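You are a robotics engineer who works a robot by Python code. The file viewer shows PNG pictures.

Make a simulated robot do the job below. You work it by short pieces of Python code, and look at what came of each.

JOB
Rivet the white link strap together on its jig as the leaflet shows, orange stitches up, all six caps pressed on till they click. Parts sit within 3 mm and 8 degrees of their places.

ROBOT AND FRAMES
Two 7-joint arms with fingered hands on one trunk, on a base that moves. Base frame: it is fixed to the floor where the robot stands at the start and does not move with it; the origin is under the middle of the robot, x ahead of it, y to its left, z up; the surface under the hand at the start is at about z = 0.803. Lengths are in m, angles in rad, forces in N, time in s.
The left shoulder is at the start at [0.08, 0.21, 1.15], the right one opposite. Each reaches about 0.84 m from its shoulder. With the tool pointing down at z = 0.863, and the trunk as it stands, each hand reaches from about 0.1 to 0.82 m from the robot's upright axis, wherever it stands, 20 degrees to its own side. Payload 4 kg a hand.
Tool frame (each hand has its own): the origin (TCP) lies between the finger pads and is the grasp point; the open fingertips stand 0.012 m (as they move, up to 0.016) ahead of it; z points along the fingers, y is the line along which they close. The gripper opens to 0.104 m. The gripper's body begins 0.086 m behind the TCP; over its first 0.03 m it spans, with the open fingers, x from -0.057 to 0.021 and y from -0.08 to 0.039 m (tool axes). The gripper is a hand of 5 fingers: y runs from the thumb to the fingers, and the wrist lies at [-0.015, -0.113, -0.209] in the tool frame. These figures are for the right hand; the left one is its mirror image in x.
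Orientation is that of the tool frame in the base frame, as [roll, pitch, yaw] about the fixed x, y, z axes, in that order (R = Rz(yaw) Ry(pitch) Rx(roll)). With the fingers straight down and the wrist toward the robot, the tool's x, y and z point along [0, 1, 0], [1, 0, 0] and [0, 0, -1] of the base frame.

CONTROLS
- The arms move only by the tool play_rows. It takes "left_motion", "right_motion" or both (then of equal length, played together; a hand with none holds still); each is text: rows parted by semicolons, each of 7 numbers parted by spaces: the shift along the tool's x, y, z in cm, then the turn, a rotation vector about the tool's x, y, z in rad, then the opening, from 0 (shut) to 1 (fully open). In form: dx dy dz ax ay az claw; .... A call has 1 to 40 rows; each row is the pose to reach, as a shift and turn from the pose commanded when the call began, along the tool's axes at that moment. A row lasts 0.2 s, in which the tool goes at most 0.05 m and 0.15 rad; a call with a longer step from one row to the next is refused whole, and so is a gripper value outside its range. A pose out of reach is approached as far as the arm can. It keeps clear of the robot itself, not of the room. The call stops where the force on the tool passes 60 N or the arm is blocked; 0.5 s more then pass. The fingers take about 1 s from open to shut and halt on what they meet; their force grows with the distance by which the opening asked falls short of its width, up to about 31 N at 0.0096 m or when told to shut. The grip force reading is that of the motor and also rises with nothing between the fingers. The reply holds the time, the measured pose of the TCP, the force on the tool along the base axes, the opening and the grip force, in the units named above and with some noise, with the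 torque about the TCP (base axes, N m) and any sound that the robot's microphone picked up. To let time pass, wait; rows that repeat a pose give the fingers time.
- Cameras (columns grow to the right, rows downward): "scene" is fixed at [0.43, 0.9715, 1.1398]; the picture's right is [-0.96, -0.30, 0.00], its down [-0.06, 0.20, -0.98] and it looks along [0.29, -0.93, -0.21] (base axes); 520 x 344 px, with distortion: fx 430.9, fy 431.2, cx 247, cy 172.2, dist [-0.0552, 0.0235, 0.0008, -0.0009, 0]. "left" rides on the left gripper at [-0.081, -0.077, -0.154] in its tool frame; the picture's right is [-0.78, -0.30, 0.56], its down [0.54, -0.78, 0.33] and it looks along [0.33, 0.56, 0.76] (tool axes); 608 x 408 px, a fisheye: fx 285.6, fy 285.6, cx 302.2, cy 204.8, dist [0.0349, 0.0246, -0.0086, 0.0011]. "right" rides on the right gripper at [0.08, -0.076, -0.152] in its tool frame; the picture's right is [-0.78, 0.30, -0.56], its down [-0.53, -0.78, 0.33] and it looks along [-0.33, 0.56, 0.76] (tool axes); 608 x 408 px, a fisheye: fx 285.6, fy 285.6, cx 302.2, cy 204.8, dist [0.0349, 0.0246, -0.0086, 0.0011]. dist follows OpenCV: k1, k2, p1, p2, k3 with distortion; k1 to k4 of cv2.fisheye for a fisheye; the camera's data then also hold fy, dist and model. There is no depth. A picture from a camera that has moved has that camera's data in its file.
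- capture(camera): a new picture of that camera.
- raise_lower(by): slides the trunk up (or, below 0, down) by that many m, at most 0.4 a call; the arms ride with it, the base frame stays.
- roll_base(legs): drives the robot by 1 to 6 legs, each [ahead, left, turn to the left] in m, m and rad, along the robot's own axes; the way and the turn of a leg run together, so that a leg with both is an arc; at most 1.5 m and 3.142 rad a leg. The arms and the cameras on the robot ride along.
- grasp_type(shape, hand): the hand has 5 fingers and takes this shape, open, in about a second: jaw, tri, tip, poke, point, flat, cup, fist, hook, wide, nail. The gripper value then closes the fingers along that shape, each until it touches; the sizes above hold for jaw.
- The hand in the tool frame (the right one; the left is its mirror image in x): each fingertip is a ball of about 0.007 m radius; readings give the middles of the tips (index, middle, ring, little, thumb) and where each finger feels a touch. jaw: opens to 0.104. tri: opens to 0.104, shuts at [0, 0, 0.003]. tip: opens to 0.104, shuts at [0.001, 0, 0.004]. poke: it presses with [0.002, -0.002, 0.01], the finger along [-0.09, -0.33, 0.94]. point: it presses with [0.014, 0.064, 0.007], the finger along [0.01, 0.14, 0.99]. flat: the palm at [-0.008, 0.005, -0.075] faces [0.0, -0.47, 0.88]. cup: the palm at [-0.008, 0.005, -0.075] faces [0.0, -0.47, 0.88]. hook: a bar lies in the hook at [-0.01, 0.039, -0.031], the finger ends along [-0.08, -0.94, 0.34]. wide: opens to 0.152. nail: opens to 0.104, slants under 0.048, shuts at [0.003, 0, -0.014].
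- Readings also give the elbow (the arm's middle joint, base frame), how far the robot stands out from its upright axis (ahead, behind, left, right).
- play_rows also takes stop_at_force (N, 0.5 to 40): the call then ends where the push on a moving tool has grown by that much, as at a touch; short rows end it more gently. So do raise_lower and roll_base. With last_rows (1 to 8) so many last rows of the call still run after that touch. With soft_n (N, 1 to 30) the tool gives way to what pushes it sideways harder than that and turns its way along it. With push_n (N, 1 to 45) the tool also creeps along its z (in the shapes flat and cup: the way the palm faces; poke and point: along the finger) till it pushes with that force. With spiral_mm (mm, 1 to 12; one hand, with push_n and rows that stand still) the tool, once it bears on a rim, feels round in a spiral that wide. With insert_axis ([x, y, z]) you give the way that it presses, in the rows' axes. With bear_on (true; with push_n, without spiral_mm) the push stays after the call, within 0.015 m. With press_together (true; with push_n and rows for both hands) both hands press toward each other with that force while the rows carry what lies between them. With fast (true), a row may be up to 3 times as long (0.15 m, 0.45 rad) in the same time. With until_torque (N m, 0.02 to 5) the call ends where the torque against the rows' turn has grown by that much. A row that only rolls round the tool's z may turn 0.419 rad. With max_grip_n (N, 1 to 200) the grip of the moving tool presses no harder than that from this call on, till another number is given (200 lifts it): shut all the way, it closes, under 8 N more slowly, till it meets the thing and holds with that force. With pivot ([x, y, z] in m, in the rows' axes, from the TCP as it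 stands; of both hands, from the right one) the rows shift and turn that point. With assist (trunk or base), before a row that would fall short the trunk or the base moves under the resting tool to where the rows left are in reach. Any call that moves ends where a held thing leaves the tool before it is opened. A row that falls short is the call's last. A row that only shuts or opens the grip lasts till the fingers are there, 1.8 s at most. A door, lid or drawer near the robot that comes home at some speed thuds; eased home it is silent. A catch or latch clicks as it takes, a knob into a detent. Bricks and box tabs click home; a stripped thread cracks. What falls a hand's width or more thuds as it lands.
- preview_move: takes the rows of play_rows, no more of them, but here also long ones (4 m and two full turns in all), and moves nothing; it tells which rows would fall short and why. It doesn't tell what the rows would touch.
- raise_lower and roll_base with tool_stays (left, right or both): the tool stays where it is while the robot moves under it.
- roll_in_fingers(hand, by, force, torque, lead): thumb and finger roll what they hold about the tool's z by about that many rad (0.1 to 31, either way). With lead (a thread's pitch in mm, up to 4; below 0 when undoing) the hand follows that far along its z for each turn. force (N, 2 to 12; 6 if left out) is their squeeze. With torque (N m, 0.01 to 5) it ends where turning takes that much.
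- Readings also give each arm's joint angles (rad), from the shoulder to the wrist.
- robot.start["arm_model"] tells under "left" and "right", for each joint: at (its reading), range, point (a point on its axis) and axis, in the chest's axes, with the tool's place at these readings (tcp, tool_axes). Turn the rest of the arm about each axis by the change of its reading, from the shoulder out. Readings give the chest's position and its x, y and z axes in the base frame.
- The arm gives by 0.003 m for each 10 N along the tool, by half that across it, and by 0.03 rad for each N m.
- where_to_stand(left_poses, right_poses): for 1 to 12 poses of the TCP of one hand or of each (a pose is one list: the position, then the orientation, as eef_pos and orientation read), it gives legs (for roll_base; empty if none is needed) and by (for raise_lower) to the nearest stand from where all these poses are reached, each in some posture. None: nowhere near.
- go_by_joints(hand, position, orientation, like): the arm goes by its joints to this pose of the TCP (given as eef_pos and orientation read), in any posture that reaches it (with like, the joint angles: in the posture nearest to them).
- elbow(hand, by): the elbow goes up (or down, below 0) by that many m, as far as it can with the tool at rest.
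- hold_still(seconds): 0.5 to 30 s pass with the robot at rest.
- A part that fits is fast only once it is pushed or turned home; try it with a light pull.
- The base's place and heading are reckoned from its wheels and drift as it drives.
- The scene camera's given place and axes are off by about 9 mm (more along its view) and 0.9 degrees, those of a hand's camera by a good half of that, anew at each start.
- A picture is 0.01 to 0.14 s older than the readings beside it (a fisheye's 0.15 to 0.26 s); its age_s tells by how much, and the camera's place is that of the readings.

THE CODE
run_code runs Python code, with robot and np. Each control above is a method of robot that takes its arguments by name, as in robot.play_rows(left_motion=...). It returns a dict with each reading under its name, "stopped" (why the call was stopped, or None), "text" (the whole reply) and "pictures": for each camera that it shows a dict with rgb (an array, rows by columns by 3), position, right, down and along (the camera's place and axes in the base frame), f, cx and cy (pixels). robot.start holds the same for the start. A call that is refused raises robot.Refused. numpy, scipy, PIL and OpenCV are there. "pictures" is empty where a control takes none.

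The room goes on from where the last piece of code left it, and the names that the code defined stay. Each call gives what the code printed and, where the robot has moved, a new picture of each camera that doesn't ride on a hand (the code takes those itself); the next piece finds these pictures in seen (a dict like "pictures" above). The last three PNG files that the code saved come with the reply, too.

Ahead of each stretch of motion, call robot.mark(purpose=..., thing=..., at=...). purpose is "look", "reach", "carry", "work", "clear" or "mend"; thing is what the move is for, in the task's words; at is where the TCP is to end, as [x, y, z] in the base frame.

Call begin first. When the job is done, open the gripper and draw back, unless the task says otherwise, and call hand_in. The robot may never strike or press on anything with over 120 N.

Request:
begin()

```text
The code runs in /workdir/runs/start0.
time_s: 0.0
left_eef_pos: [0.3788, 0.4303, 1.0833]
left_orientation: [-3.141, 0.001, 1.573]
left_wrist_force: [0.1, 0.3, -0.5]
left_wrist_torque: [0.0, -0.03, 0.01]
left_finger_gap: 0.1037
left_gripper_force: 0.0
left_shape: jaw
left_fingertips: [[-0.007, 0.0574, 0.0034], [0.0109, 0.0594, 0.0035], [0.0278, 0.0602, 0.0004], [0.0435, 0.0573, -0.0191], [-0.0005, -0.0597, 0.0024]]
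left_joint angles: [1.581, 1.368, -0.778, 1.847, 1.456, -1.744, 0.126]
left_elbow: [0.0633, 0.5003, 1.0736]
right_eef_pos: [0.4751, -0.3219, 1.0945]
right_orientation: [-3.14, 0.001, 1.57]
right_wrist_force: [-0.2, 0.5, -0.1]
right_wrist_torque: [0.04, -0.03, 0.06]
right_finger_gap: 0.1037
right_gripper_force: 0.0
right_shape: jaw
right_fingertips: [[0.007, 0.0576, 0.0029], [-0.0104, 0.0592, 0.0039], [-0.0277, 0.0586, -0.0002], [-0.0428, 0.0566, -0.0187], [0.0, -0.0597, 0.0023]]
right_joint angles: [0.904, 1.265, -0.552, 1.791, 0.965, -2.012, 0.319]
right_elbow: [0.2476, -0.4383, 1.0429]
trunk travel left (down, up): [-0.525, 0.315]
robot x, y, heading: [0.0009, -0.0001, 0.004]
stands out: [0.552, 0.27, 0.558, 0.51]
chest position: [0.0017, 0.0003, 1.1501]
chest axes: [[1.0, 0.0, -0.0019], [0.0, 1.0, -0.0003], [0.0019, 0.0003, 1.0]]
at 0 s; pictures: scene
```

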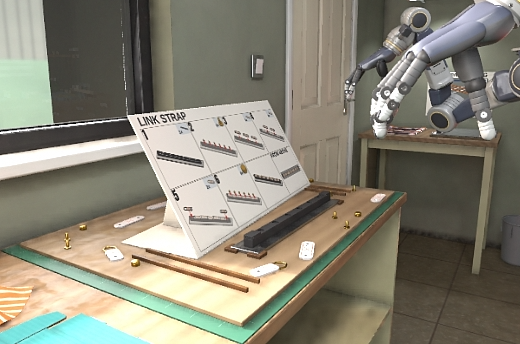

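```python
from PIL import Image
import cv2, json
print(robot.start.keys())
P={}
for c in ['scene','left','right']:
    r=robot.capture(camera=c)
    p=r['pictures'][c]; P[c]=p
    print(c,{k:v for k,v in p.items() if k!='rgb'})
    im=Image.fromarray(p['rgb']); im=im.resize((im.width*3,im.height*3),Image.LANCZOS) if c=='scene' else im.resize((im.width*2,im.height*2),Image.LANCZOS)
    im.save(f'{c}0.png')
print(robot.start['arm_model'])
```

```text
dict_keys(['stopped', 'text', 'time_s', 'left_eef_pos', 'left_orientation', 'left_wrist_force', 'left_wrist_torque', 'left_finger_gap', 'left_gripper_force', 'left_shape', 'left_fingertips', 'left_joint angles', 'left_elbow', 'right_eef_pos', 'right_orientation', 'right_wrist_force', 'right_wrist_torque', 'right_finger_gap', 'right_gripper_force', 'right_shape', 'right_fingertips', 'right_joint angles', 'right_elbow', 'trunk travel left (down, up)', 'robot x, y, heading', 'stands out', 'chest position', 'chest axes', 'pictures', 'arm_model'])
scene {'position': array([0.43  , 0.9715, 1.1398]), 'right': array([-0.9551, -0.2964,  0.    ]), 'down': array([-0.0615,  0.1981, -0.9783]), 'along': array([ 0.2899, -0.9343, -0.2074]), 'f': 430.9, 'cx': 247.0, 'cy': 172.2, 'fy': 431.2, 'dist': array([-0.0552,  0.0235,  0.0008, -0.0009,  0.    ]), 'model': 'radial', 'age_s': 0.114}
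left {'position': array([0.3013, 0.3481, 1.236 ]), 'right': array([-0.2969, -0.7763, -0.5561]), 'down': array([-0.7774,  0.5346, -0.3315]), 'along': array([ 0.5547,  0.3338, -0.7621]), 'f': 285.6, 'cx': 302.2, 'cy': 204.8, 'fy': 285.6, 'dist': array([ 0.0349,  0.0246, -0.0086,  0.0011]), 'model': 'fisheye', 'age_s': 0.249}
right {'position': array([ 0.4019, -0.2422,  1.2459]), 'right': array([ 0.2976, -0.7757,  0.5565]), 'down': array([-0.7767, -0.5358, -0.3313]), 'along': array([ 0.5552, -0.3336, -0.762 ]), 'f': 285.6, 'cx': 302.2, 'cy': 204.8, 'fy': 285.6, 'dist': array([ 0.0349,  0.0246, -0.0086,  0.0011]), 'model': 'fisheye', 'age_s': 0.168}
{'left': {'at': [1.58074, 1.36764, -0.77877, 1.84656, 1.45648, -1.74341, 0.12584], 'range': [[-1.8675, 1.8675], [-1.15192, 2.16421], [-2.56563, 2.56563], [0.03491, 2.56563], [-2.86234, 2.86234], [-2.00713, 2.00713], [-3.00197, 3.00197]], 'point': [[0.0776, 0.2096, 0.0703], [0.0778, 0.2096, 0.0003], [0.0769, 0.2978, -0.0178], [0.061, 0.5004, -0.0741], [0.1222, 0.4691, -0.0042], [0.2601, 0.4441, 0.1441], [0.3023, 0.4441, 0.0883]], 'axis': [[-0.0019, -0.0003, 1.0], [0.9999, 0.0099, 0.002], [0.0093, -0.9795, 0.2014], [0.7145, -0.1344, -0.6866], [-0.6757, 0.1221, -0.727], [-0.0989, -0.9923, -0.0748], [-0.6035, 0.0, 0.7973]], 'slides': [False, False, False, False, False, False, False], 'tcp': [0.374, 0.4291, -0.0649], 'tool_axes': [[-0.0012, 1.0, -0.001], [1.0, 0.0012, 0.0022], [0.0022, -0.001, -1.0]]}, 'right': {'at': [0.90338, 1.26536, -0.55187, 1.79088, 0.96517, -2.01236, 0.31992], 'range': [[-1.8675, 1.8675], [-1.15192, 2.16421], [-2.56563, 2.56563], [0.03491, 2.56563], [-2.86234, 2.86234], [-2.00713, 2.00713], [-3.00197, 3.00197]], 'point': [[0.0776, -0.2104, 0.0702], [0.0778, -0.2104, 0.0002], [0.1309, -0.2778, -0.0268], [0.2436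, -0.4376, -0.106], [0.2705, -0.3962, -0.0212], [0.3574, -0.3384, 0.154], [0.3997, -0.3383, 0.0982]], 'axis': [[0.0019, 0.0003, -1.0], [-0.7855, -0.6189, -0.0017], [0.5908, -0.749, -0.2997], [-0.5723, -0.651, 0.4987], [0.426, 0.2837, 0.8591], [0.2504, -0.9494, 0.1894], [0.604, 0.0003, -0.797]], 'slides': [False, False, False, False, False, False, False], 'tcp': [0.4715, -0.3233, -0.0549], 'tool_axes': [[0.0003, 1.0, 0.0006], [1.0, -0.0003, 0.0028], [0.0028, 0.0006, -1.0]]}}
at 0 s; pictures: scene0.png, left0.png, right0.png
```

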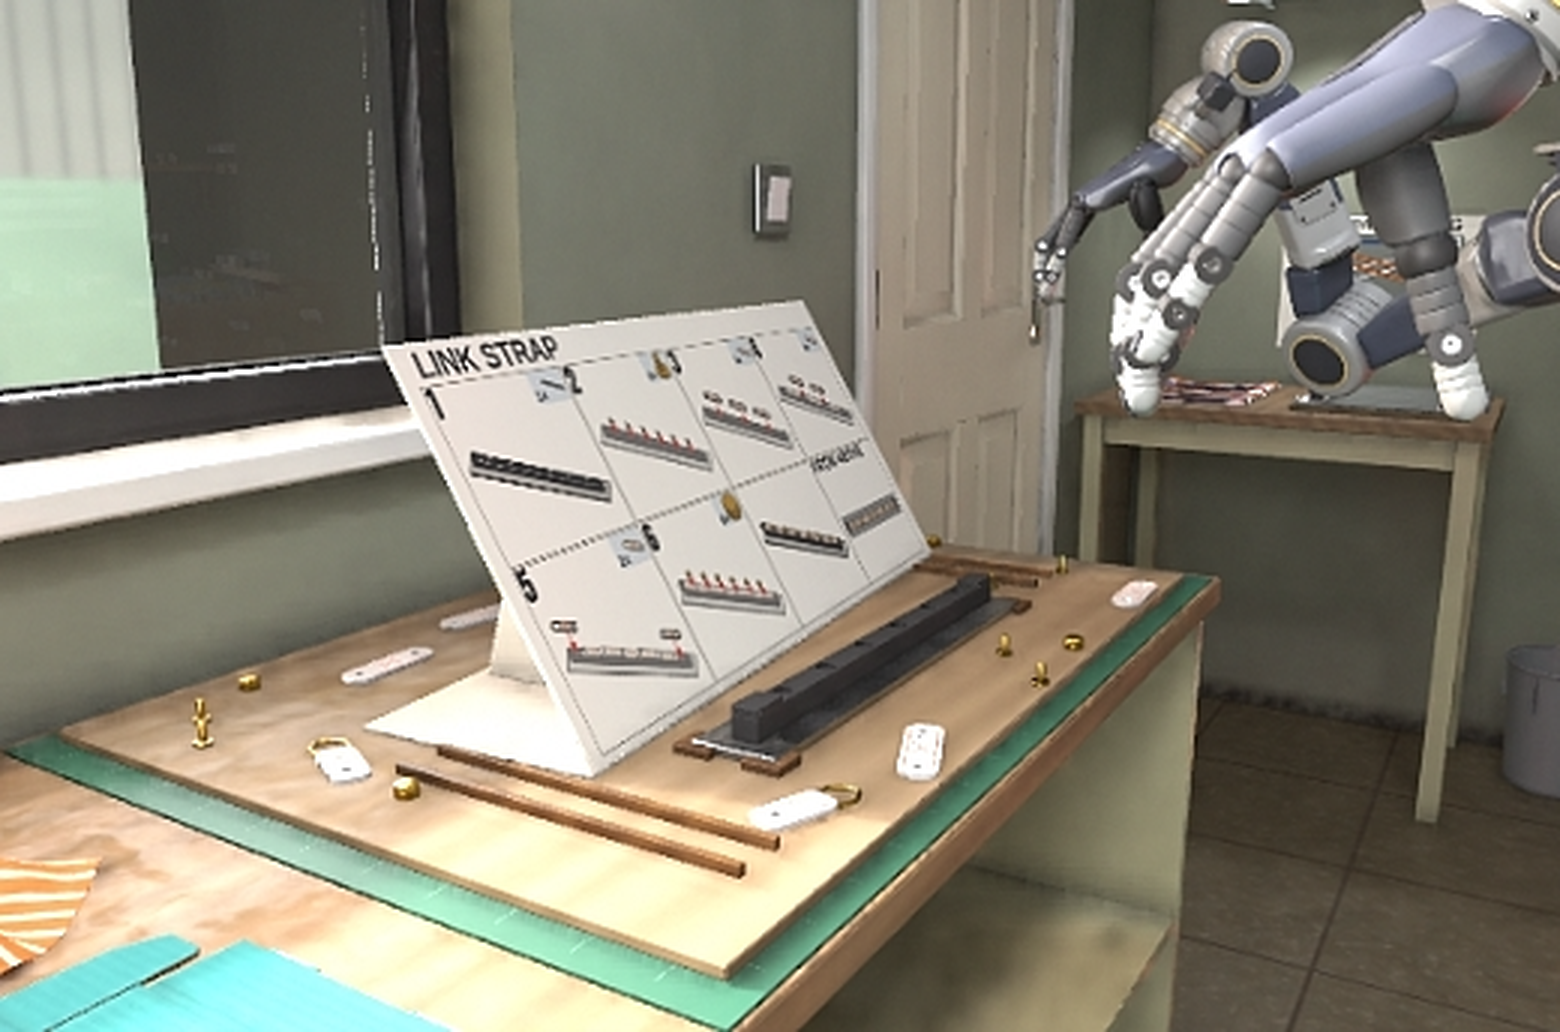

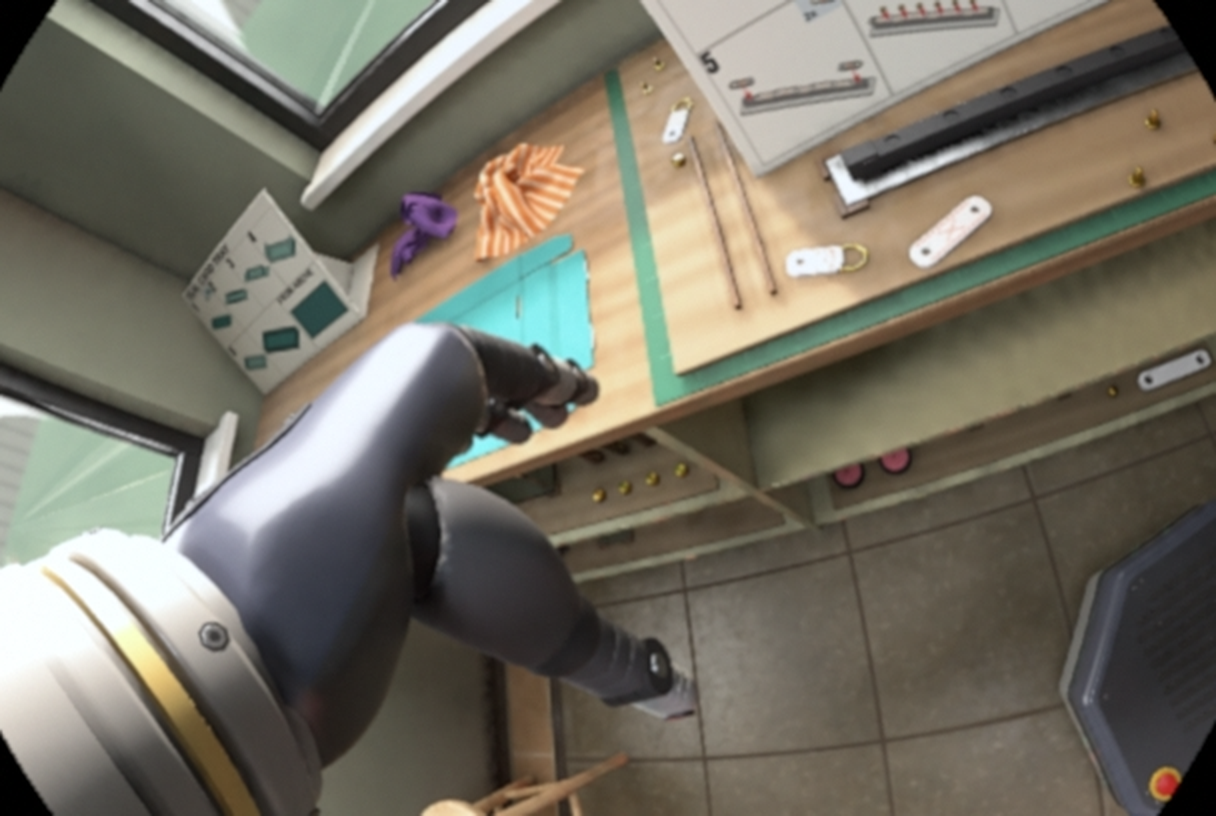

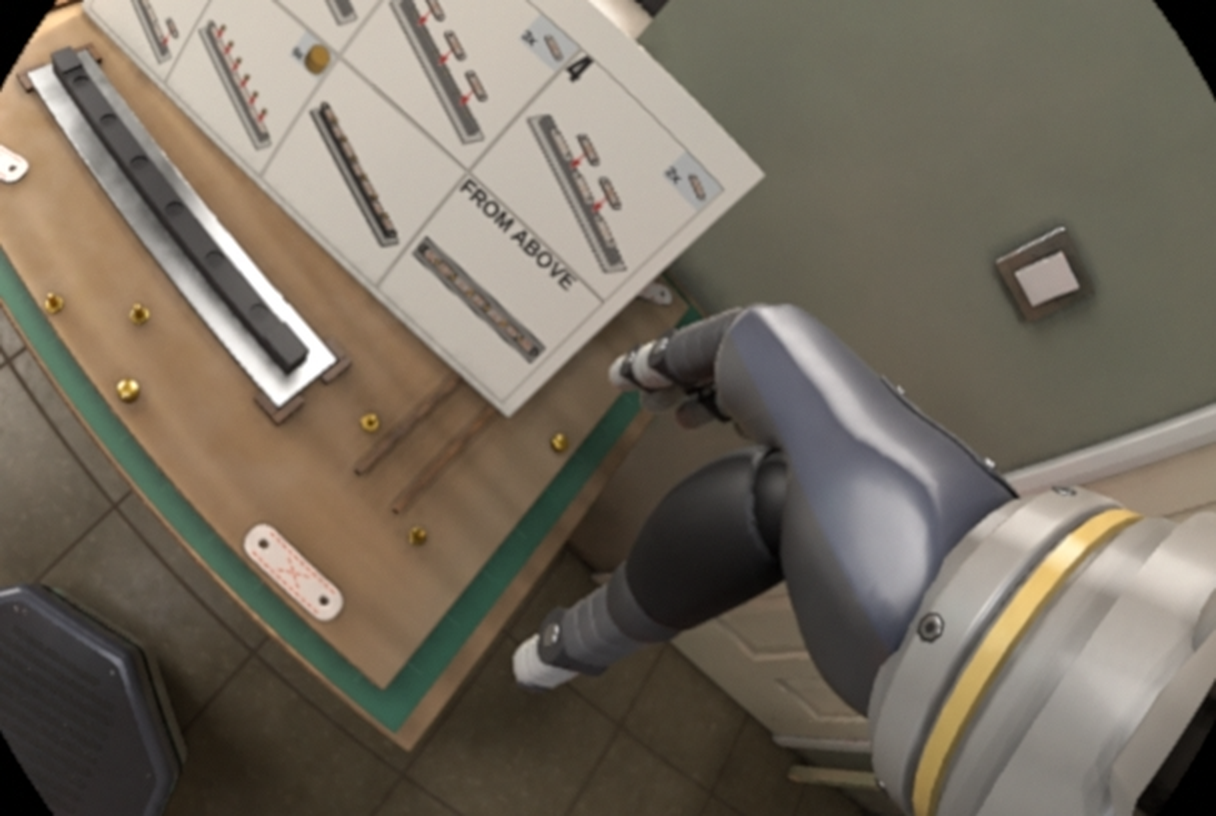

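```python
from scipy.spatial.transform import Rotation as Rot
def Rcam(p): return np.array([p['right'],p['down'],p['along']])
def proj(p,X):
    X=np.asarray(X,float); sh=X.shape[:-1]
    c=(X.reshape(-1,3)-p['position'])@Rcam(p).T
    d=p['dist']
    if p['model']=='fisheye':
        r=np.hypot(c[:,0],c[:,1]); th=np.arctan2(r,c[:,2])
        td=th*(1+d[0]*th**2+d[1]*th**4+d[2]*th**6+d[3]*th**8)
        s=td/np.maximum(r,1e-12)
        u=p['f']*c[:,0]*s+p['cx']; v=p['fy']*c[:,1]*s+p['cy']
        bad=th>1.5
    else:
        x=c[:,0]/c[:,2]; y=c[:,1]/c[:,2]; r2=x*x+y*y
        k=1+d[0]*r2+d[1]*r2**2+d[4]*r2**3
        xd=x*k+2*d[2]*x*y+d[3]*(r2+2*x*x); yd=y*k+d[2]*(r2+2*y*y)+2*d[3]*x*y
        u=p['f']*xd+p['cx']; v=p['fy']*yd+p['cy']; bad=(c[:,2]<=0)|(r2>1.5)
    u[bad]=-1e4; v[bad]=-1e4
    return np.stack([u,v],-1).reshape(sh+(2,))
def ray(p,uv):
    d=p['dist']; x=(uv[0]-p['cx'])/p['f']; y=(uv[1]-p['cy'])/p['fy']
    if p['model']=='fisheye':
        td=np.hypot(x,y); th=td
        for _ in range(30):
            th=th-(th*(1+d[0]*th**2+d[1]*th**4+d[2]*th**6+d[3]*th**8)-td)/(1+3*d[0]*th**2+5*d[1]*th**4+7*d[2]*th**6+9*d[3]*th**8)
        c=np.array([x/td*np.sin(th),y/td*np.sin(th),np.cos(th)])
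    else:
        K=np.array([[p['f'],0,p['cx']],[0,p['fy'],p['cy']],[0,0,1]])
        q=cv2.undistortPoints(np.array([[uv]],float),K,np.array(d))[0,0]
        c=np.array([q[0],q[1],1]); c/=np.linalg.norm(c)
    v=Rcam(p).T@c
    return v/np.linalg.norm(v)
def onz(p,uv,z):
    v=ray(p,uv); o=p['position']; return o+v*(z-o[2])/v[2]
def tri(obs):
    A=np.zeros((3,3)); b=np.zeros(3)
    for p,uv in obs:
        v=ray(p,uv); M=np.eye(3)-np.outer(v,v); A+=M; b+=M@p['position']
    X=np.linalg.solve(A,b)
    return X,[np.round(proj(p,X)-np.array(uv),1) for p,uv in obs]
def cap(c,n=6):
    ims=[]
    for i in range(n):
        p=robot.capture(camera=c)['pictures'][c]; ims.append(p['rgb'].astype(np.float32))
    p=dict(p); p['rgb']=np.clip(np.mean(ims,0)+.5,0,255).astype(np.uint8); p['rgbf']=np.mean(ims,0)
    return p
def planeview(p,o,ex,ey,w,h,res):
    i,j=np.meshgrid(np.arange(int(round(w/res))),np.arange(int(round(h/res))))
    X=np.array(o)+i[...,None]*res*np.array(ex)+j[...,None]*res*np.array(ey)
    uv=proj(p,X).astype(np.float32)
    return cv2.remap(p['rgb'],uv[...,0],uv[...,1],cv2.INTER_CUBIC)
def top(p,x0,x1,y0,y1,z,res=0.0005,grid=0.05):
    # up = +x, left = +y
    im=planeview(p,[x1,y1,z],[0,-1,0],[-1,0,0],y1-y0,x1-x0,res).copy()
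    if grid:
        for x in np.arange(np.ceil(x0/grid-1e-9)*grid,x1,grid):
            r=int(round((x1-x)/res)); cv2.line(im,(0,r),(12,r),(255,0,0),1); cv2.putText(im,'%.3f'%x,(14,r+4),0,0.4,(255,0,0),1)
            for y in np.arange(np.ceil(y0/grid-1e-9)*grid,y1,grid):
                c=int(round((y1-y)/res)); cv2.drawMarker(im,(c,r),(0,0,255),0,5,1)
        for y in np.arange(np.ceil(y0/grid-1e-9)*grid,y1,grid):
            c=int(round((y1-y)/res)); cv2.line(im,(c,0),(c,12),(255,0,0),1); cv2.putText(im,'%.3f'%y,(c-20,24),0,0.4,(255,0,0),1)
    return im
def save(im,n): Image.fromarray(im).save(n+'.png')
def crop(p,u0,v0,u1,v1,s):
    return cv2.resize(p['rgb'][v0:v1,u0:u1],None,fx=s,fy=s,interpolation=cv2.INTER_CUBIC)
P={c:cap(c,10) for c in ['scene','left','right']}
P0=dict(P)
for c in P: save(top(P[c],0.35,1.05,-0.55,0.55,0.81,0.0008),'top_'+c)
```

```text
at 0 s; pictures: top_scene.png, top_left.png, top_right.png
```

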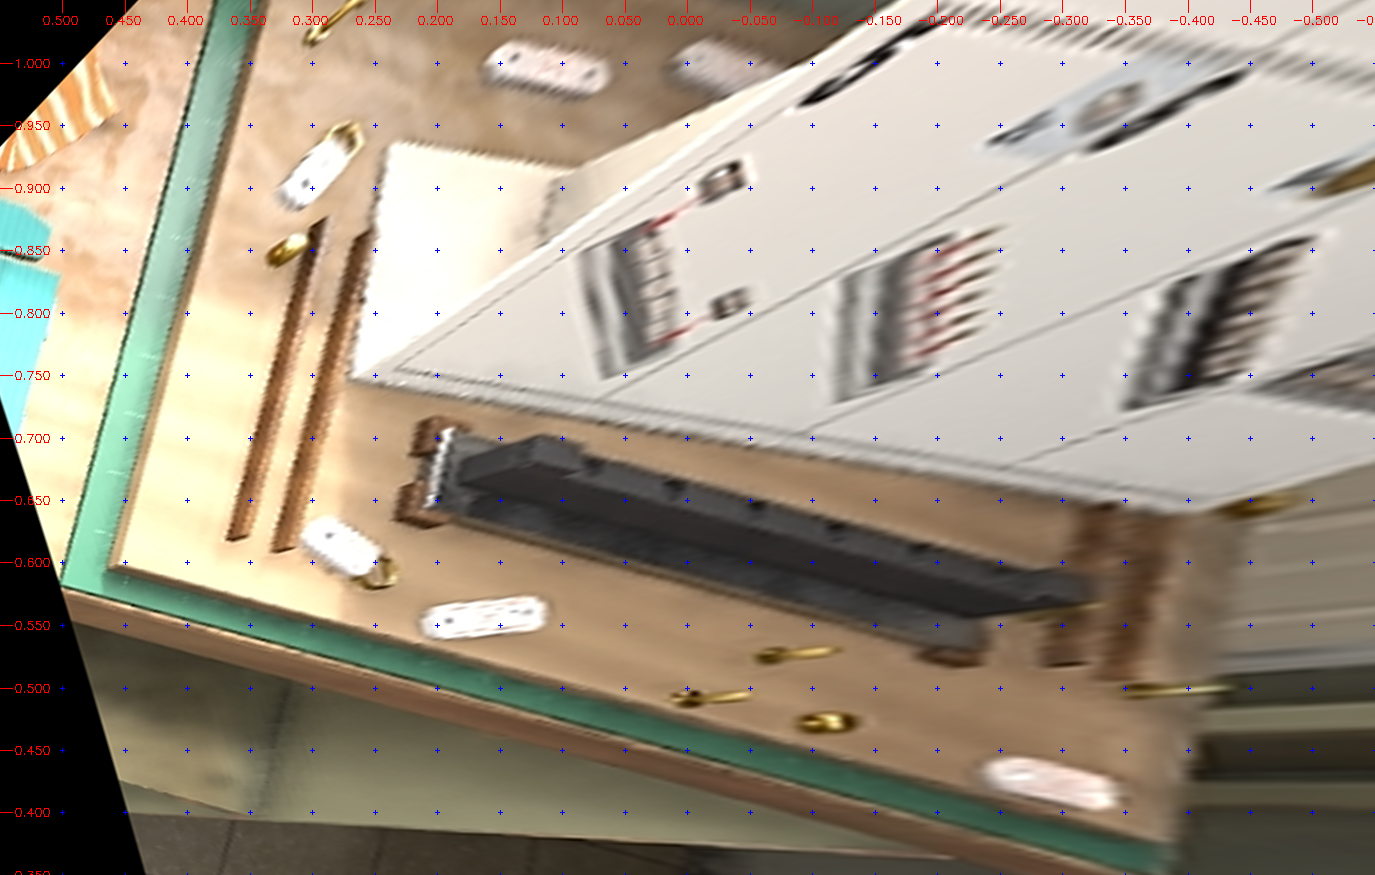

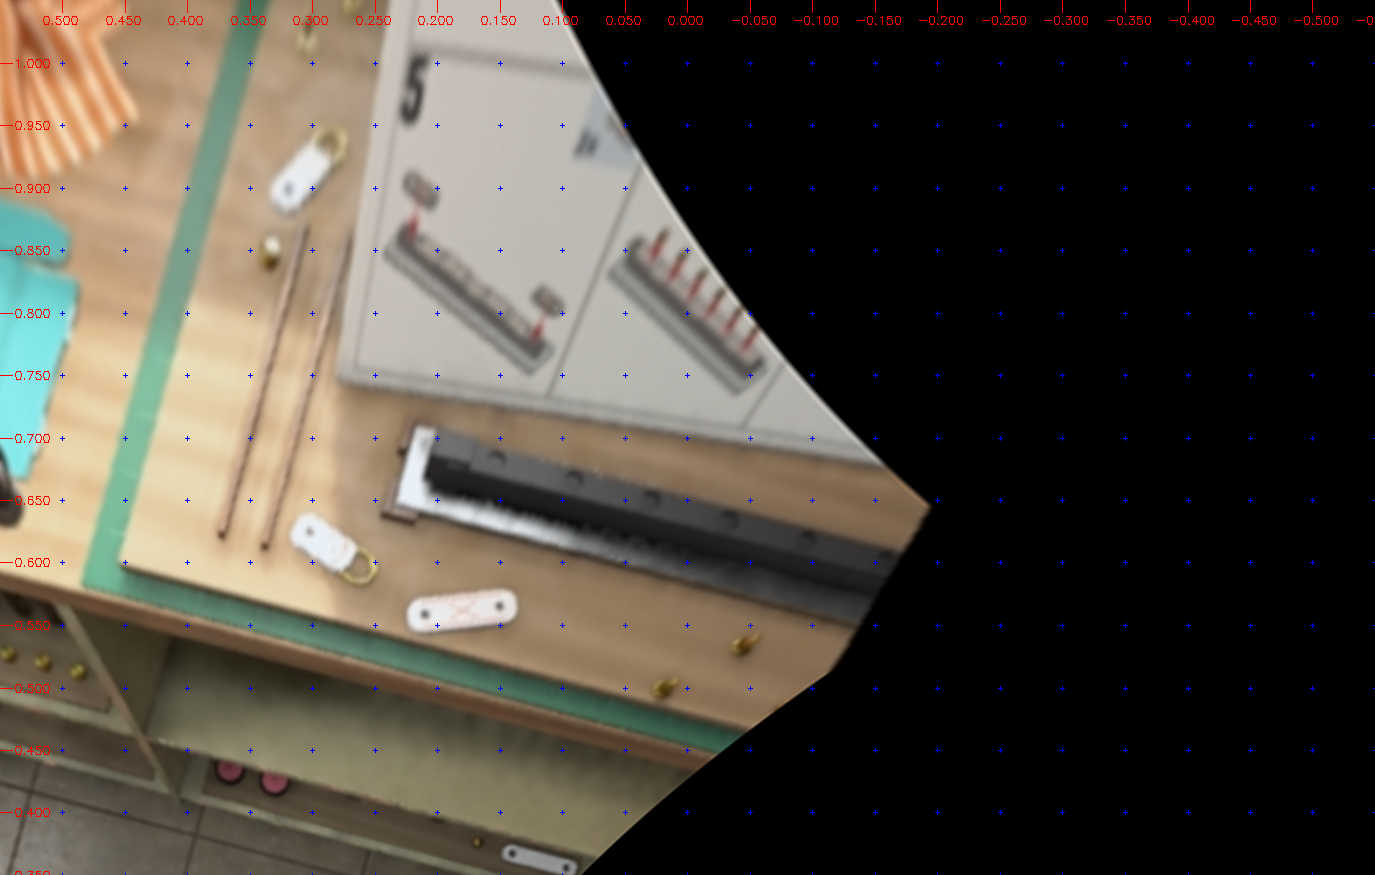

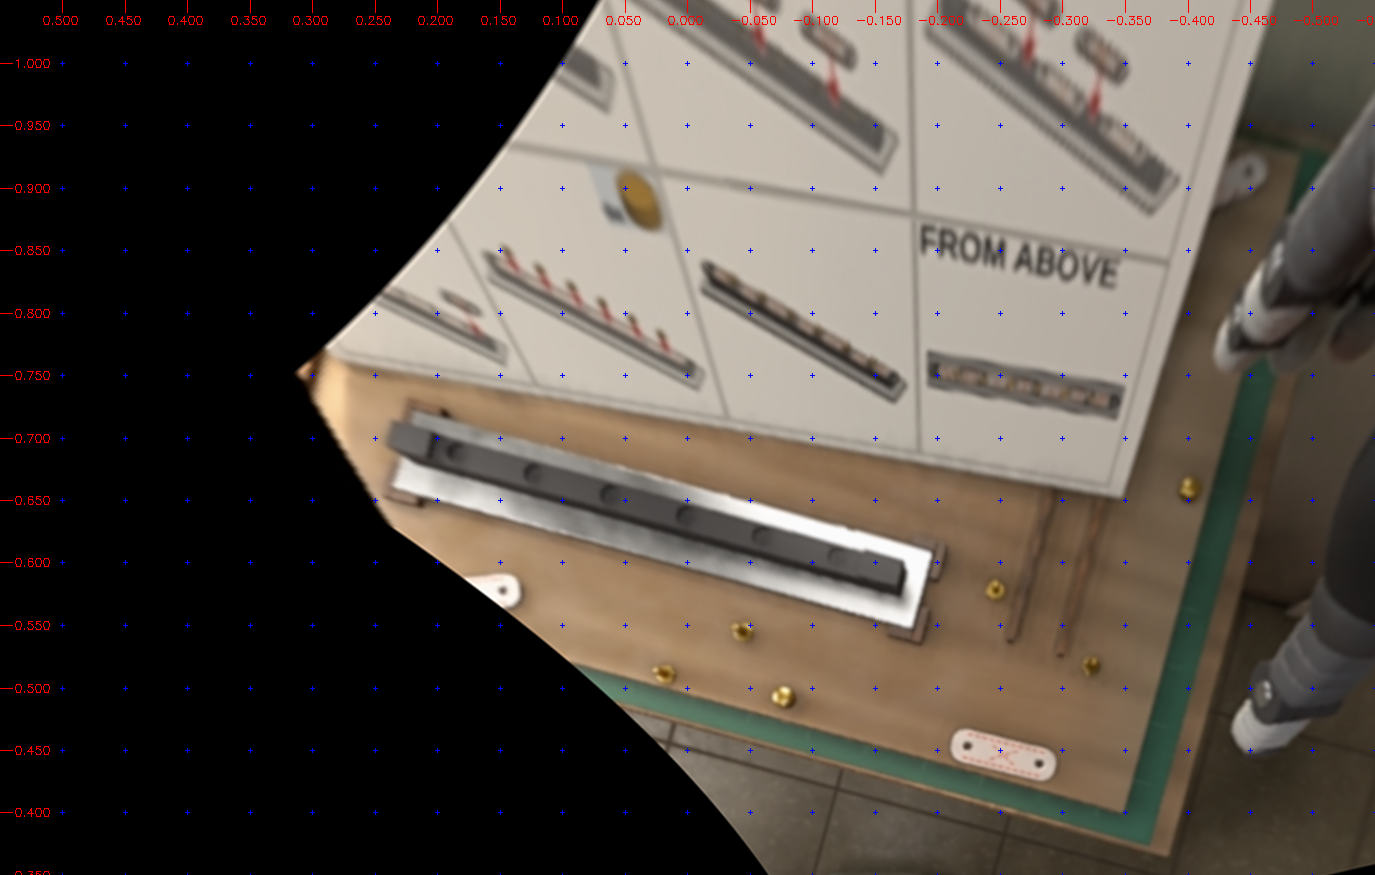

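```python
S,L,R=P['scene'],P['left'],P['right']
def s3(u,v,k): return ((u+.5)/k-.5,(v+.5)/k-.5)
TR=tri([(S,s3(802,300,3)),(R,s3(764,175,2))]);print(TR)
BR=tri([(S,s3(932,555,3)),(R,s3(507,416,2))]);print(BR)
BL=tri([(S,s3(592,776,3)),(L,s3(757,176,2))]);print(BL)
for n,p,uv in [('BR',R,s3(507,416,2)),('BRs',S,s3(932,555,3)),('BL',L,s3(757,176,2)),('BLs',S,s3(592,776,3))]: print(n,onz(p,uv,0.81))
ex=BR[0]-BL[0]; W=np.linalg.norm(ex); ex/=W
ey=BR[0]-TR[0]; ey-=ex*(ey@ex); H=np.linalg.norm(ey); ey/=H
TL=BL[0]-ey*H
print(W,H,TL,ex,ey)
for c in P: save(planeview(P[c],TL-ex*.02-ey*.02,ex,ey,W+.04,H+.04,0.00045),'leaf_'+c)
```

```text
(array([ 0.77737063, -0.36631566,  1.07925976]), [array([0.4, 0.8]), array([ 1.3, -1.5])])
(array([ 0.6355754 , -0.3415724 ,  0.82504687]), [array([-1.9, -1.3]), array([-2.3,  3.6])])
(array([0.74199675, 0.28063028, 0.8157813 ]), [array([0.1, 0.1]), array([-0.1, -0.1])])
BR [ 0.6526346  -0.34593161  0.81      ]
BRs [ 0.63640523 -0.38879618  0.81      ]
BL [0.74775884 0.27973234 0.81      ]
BLs [0.74785295 0.2679744  0.81      ]
0.6313062089800405 0.2921036610124102 [0.88450245 0.26004086 1.06993233] [-0.16857326 -0.98557985  0.01467683] [-0.48786003  0.0704867  -0.87007139]
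at 0 s; pictures: leaf_scene.png, leaf_left.png, leaf_right.png
```

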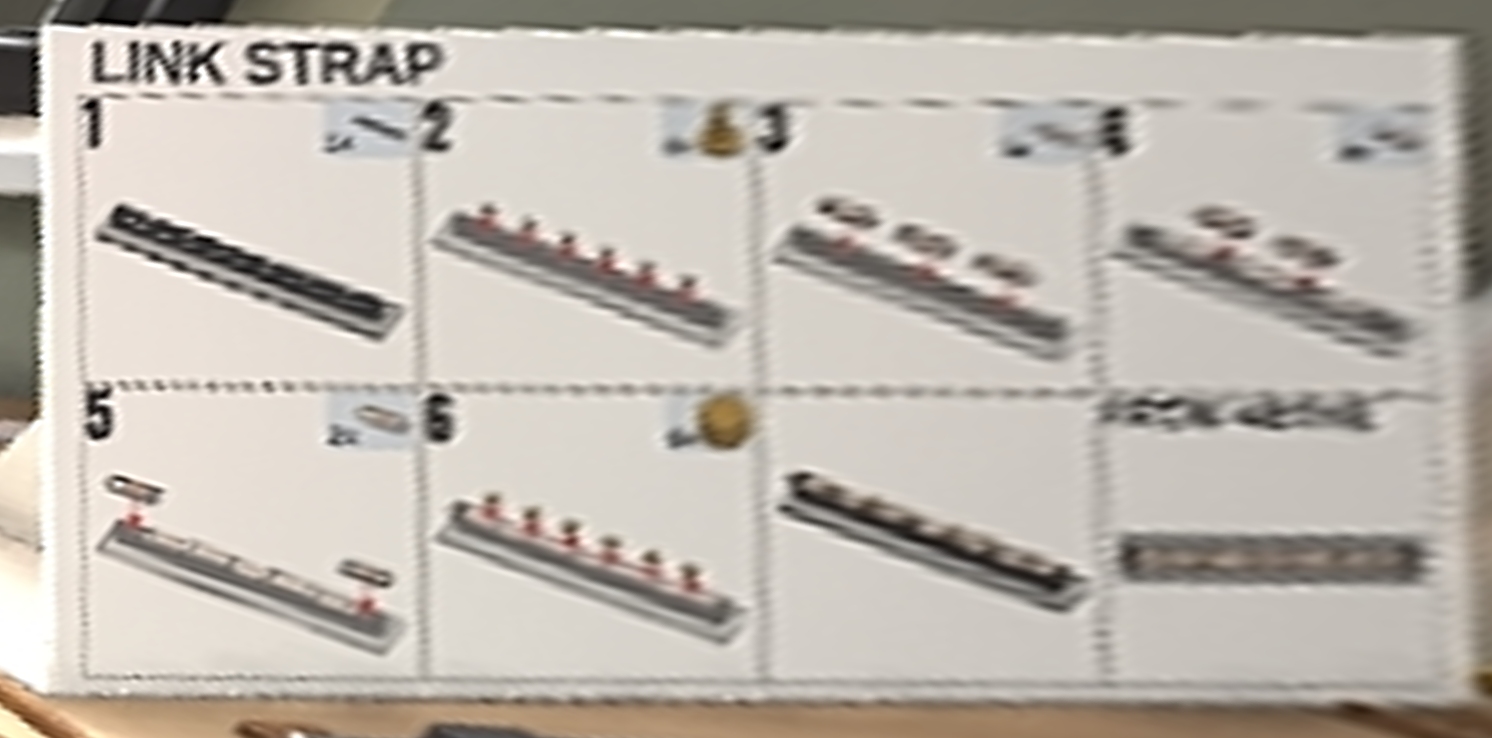

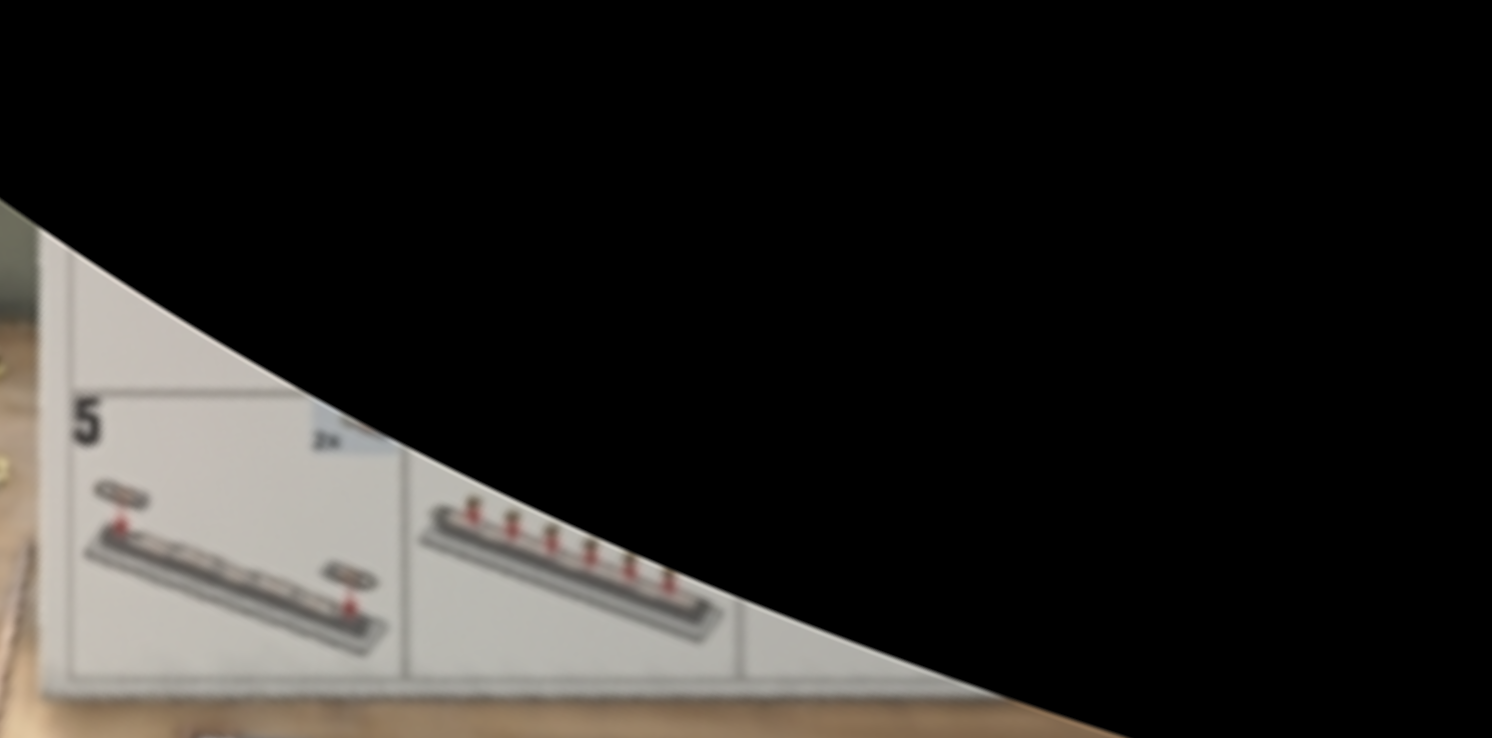

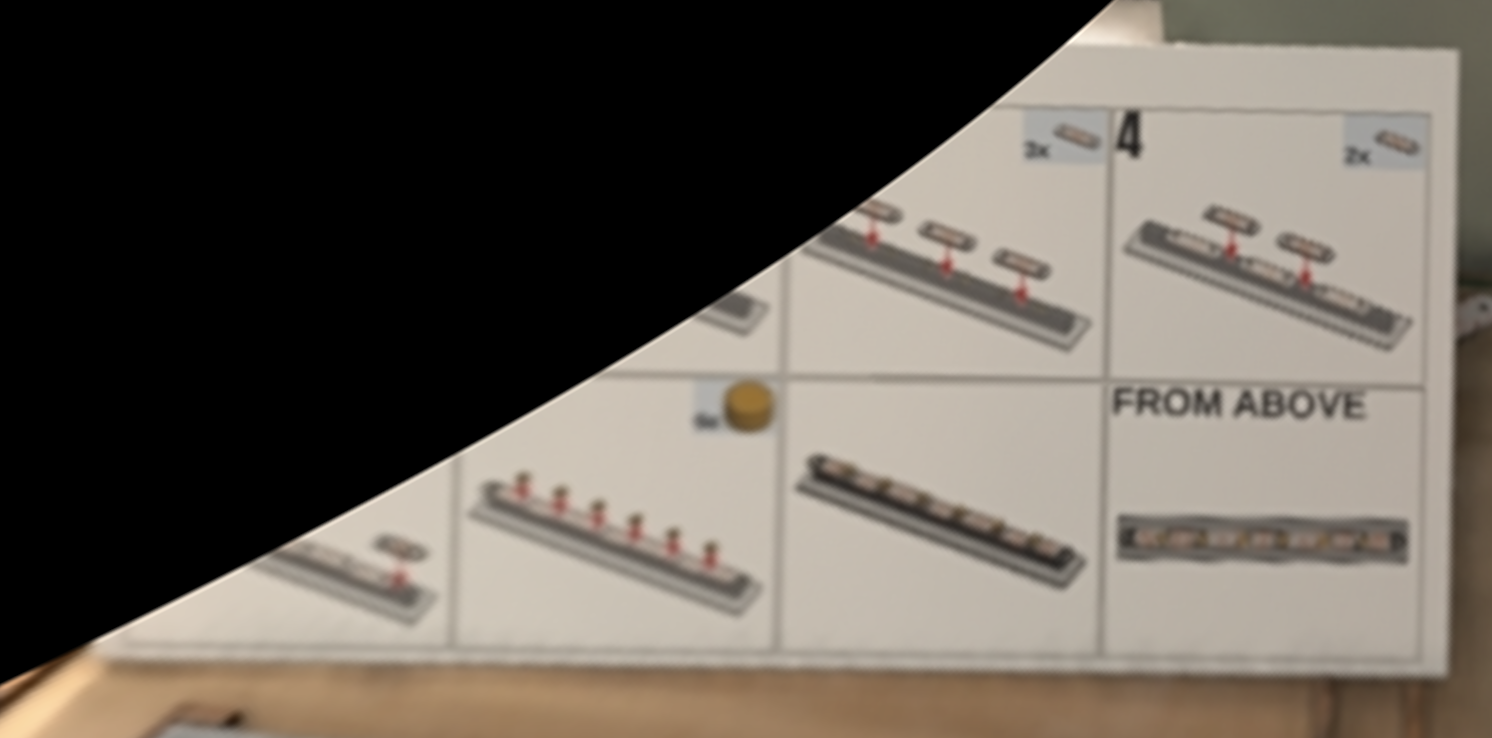

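```python
save(crop(S,0,170,220,300,7),'a')
save(crop(S,200,160,420,290,7),'b')
save(crop(L,280,0,608,290,4),'c')
```

```text
at 0 s; pictures: a.png, b.png, c.png
```

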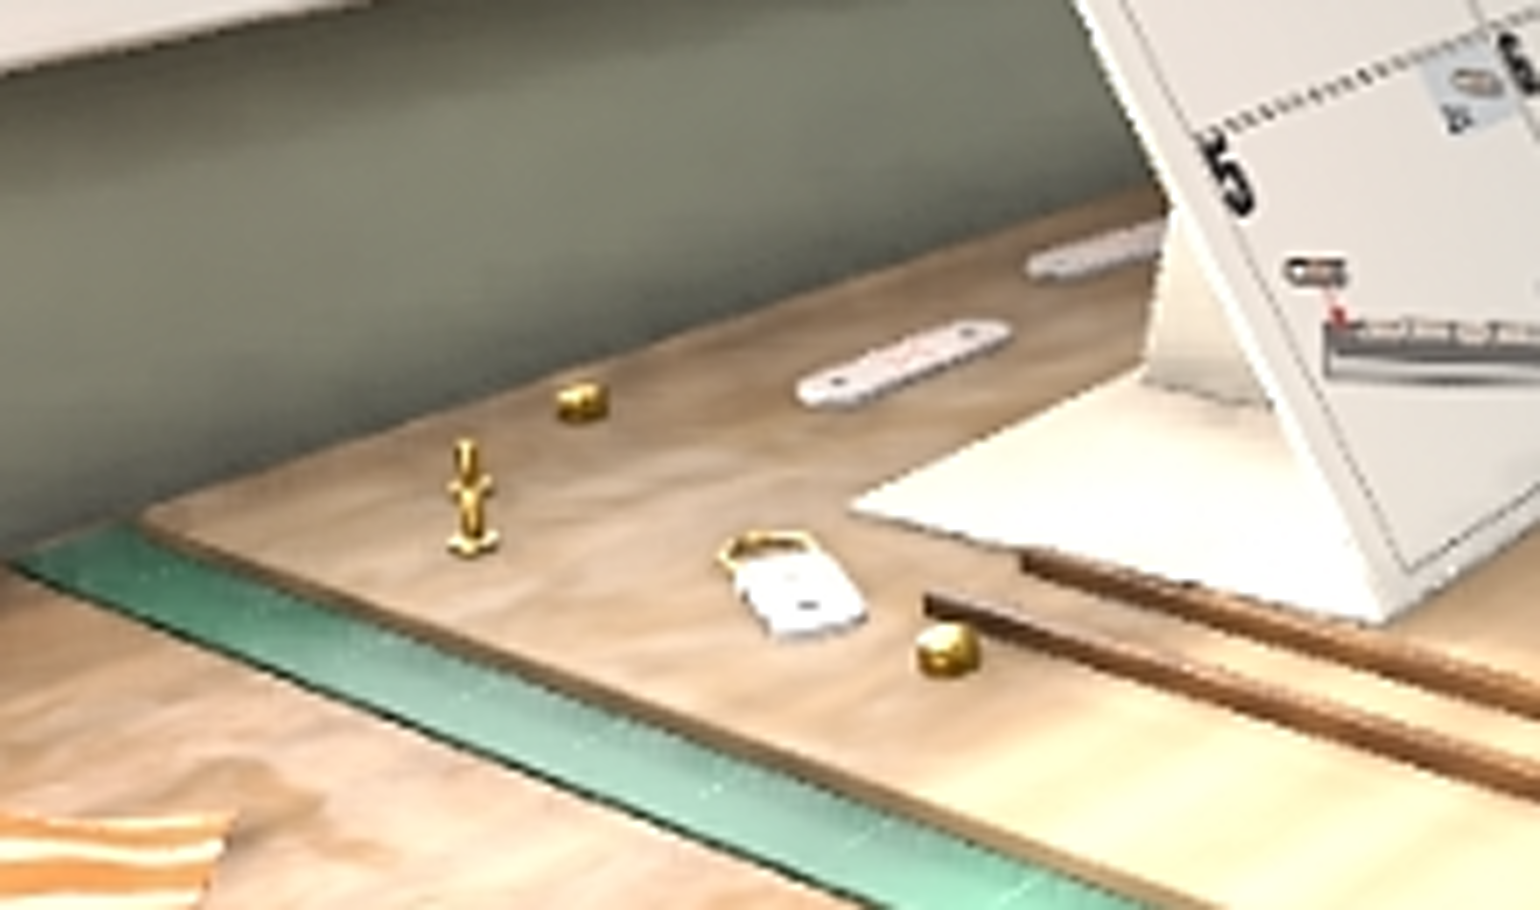

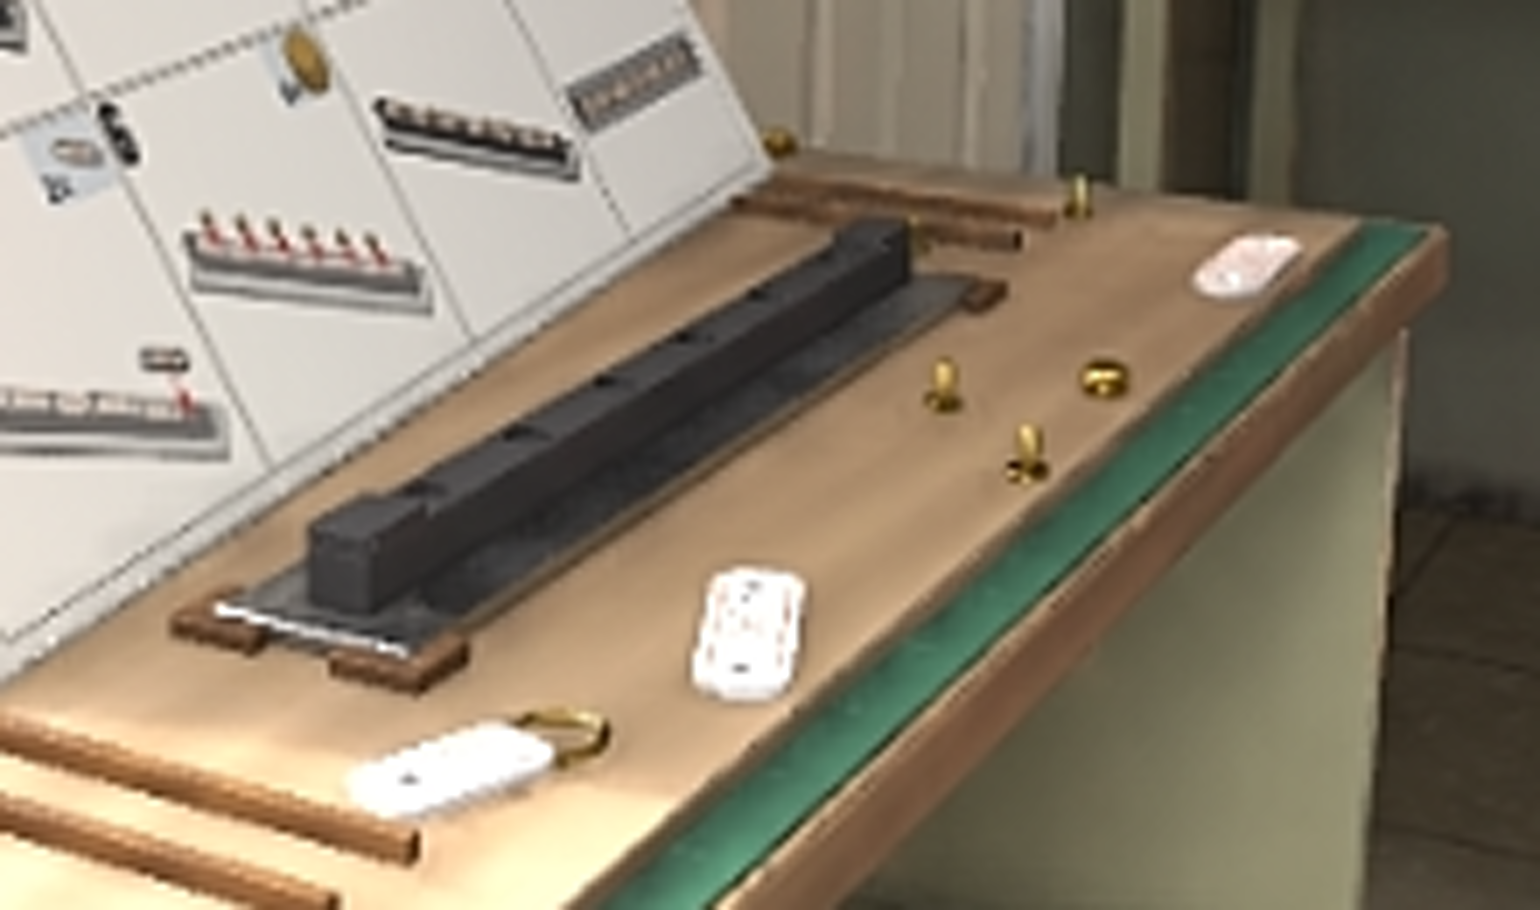

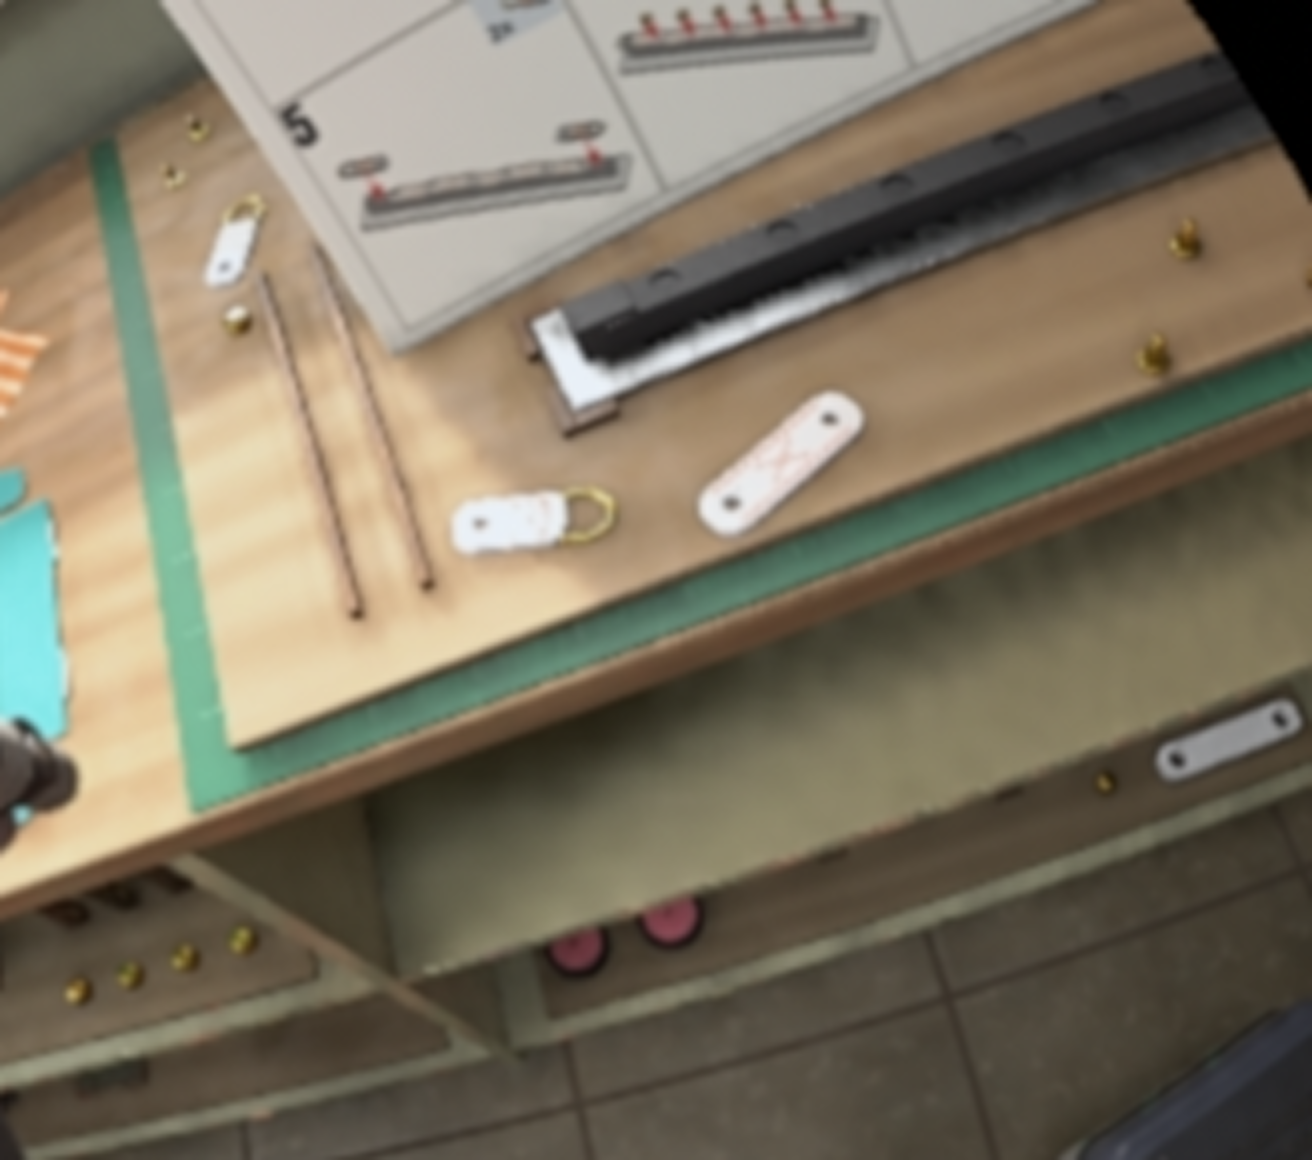

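```python
a=top(L,-0.4,1.3,-1.3,1.2,0.0,0.002,0.1); b=top(R,-0.4,1.3,-1.3,1.2,0.0,0.002,0.1); c=top(S,-0.8,1.3,-2.2,1.2,0.0,0.0025,0.2)
save(a,'a');save(b,'b');save(c,'c')
```

```text
at 0 s; pictures: a.png, b.png, c.png
```

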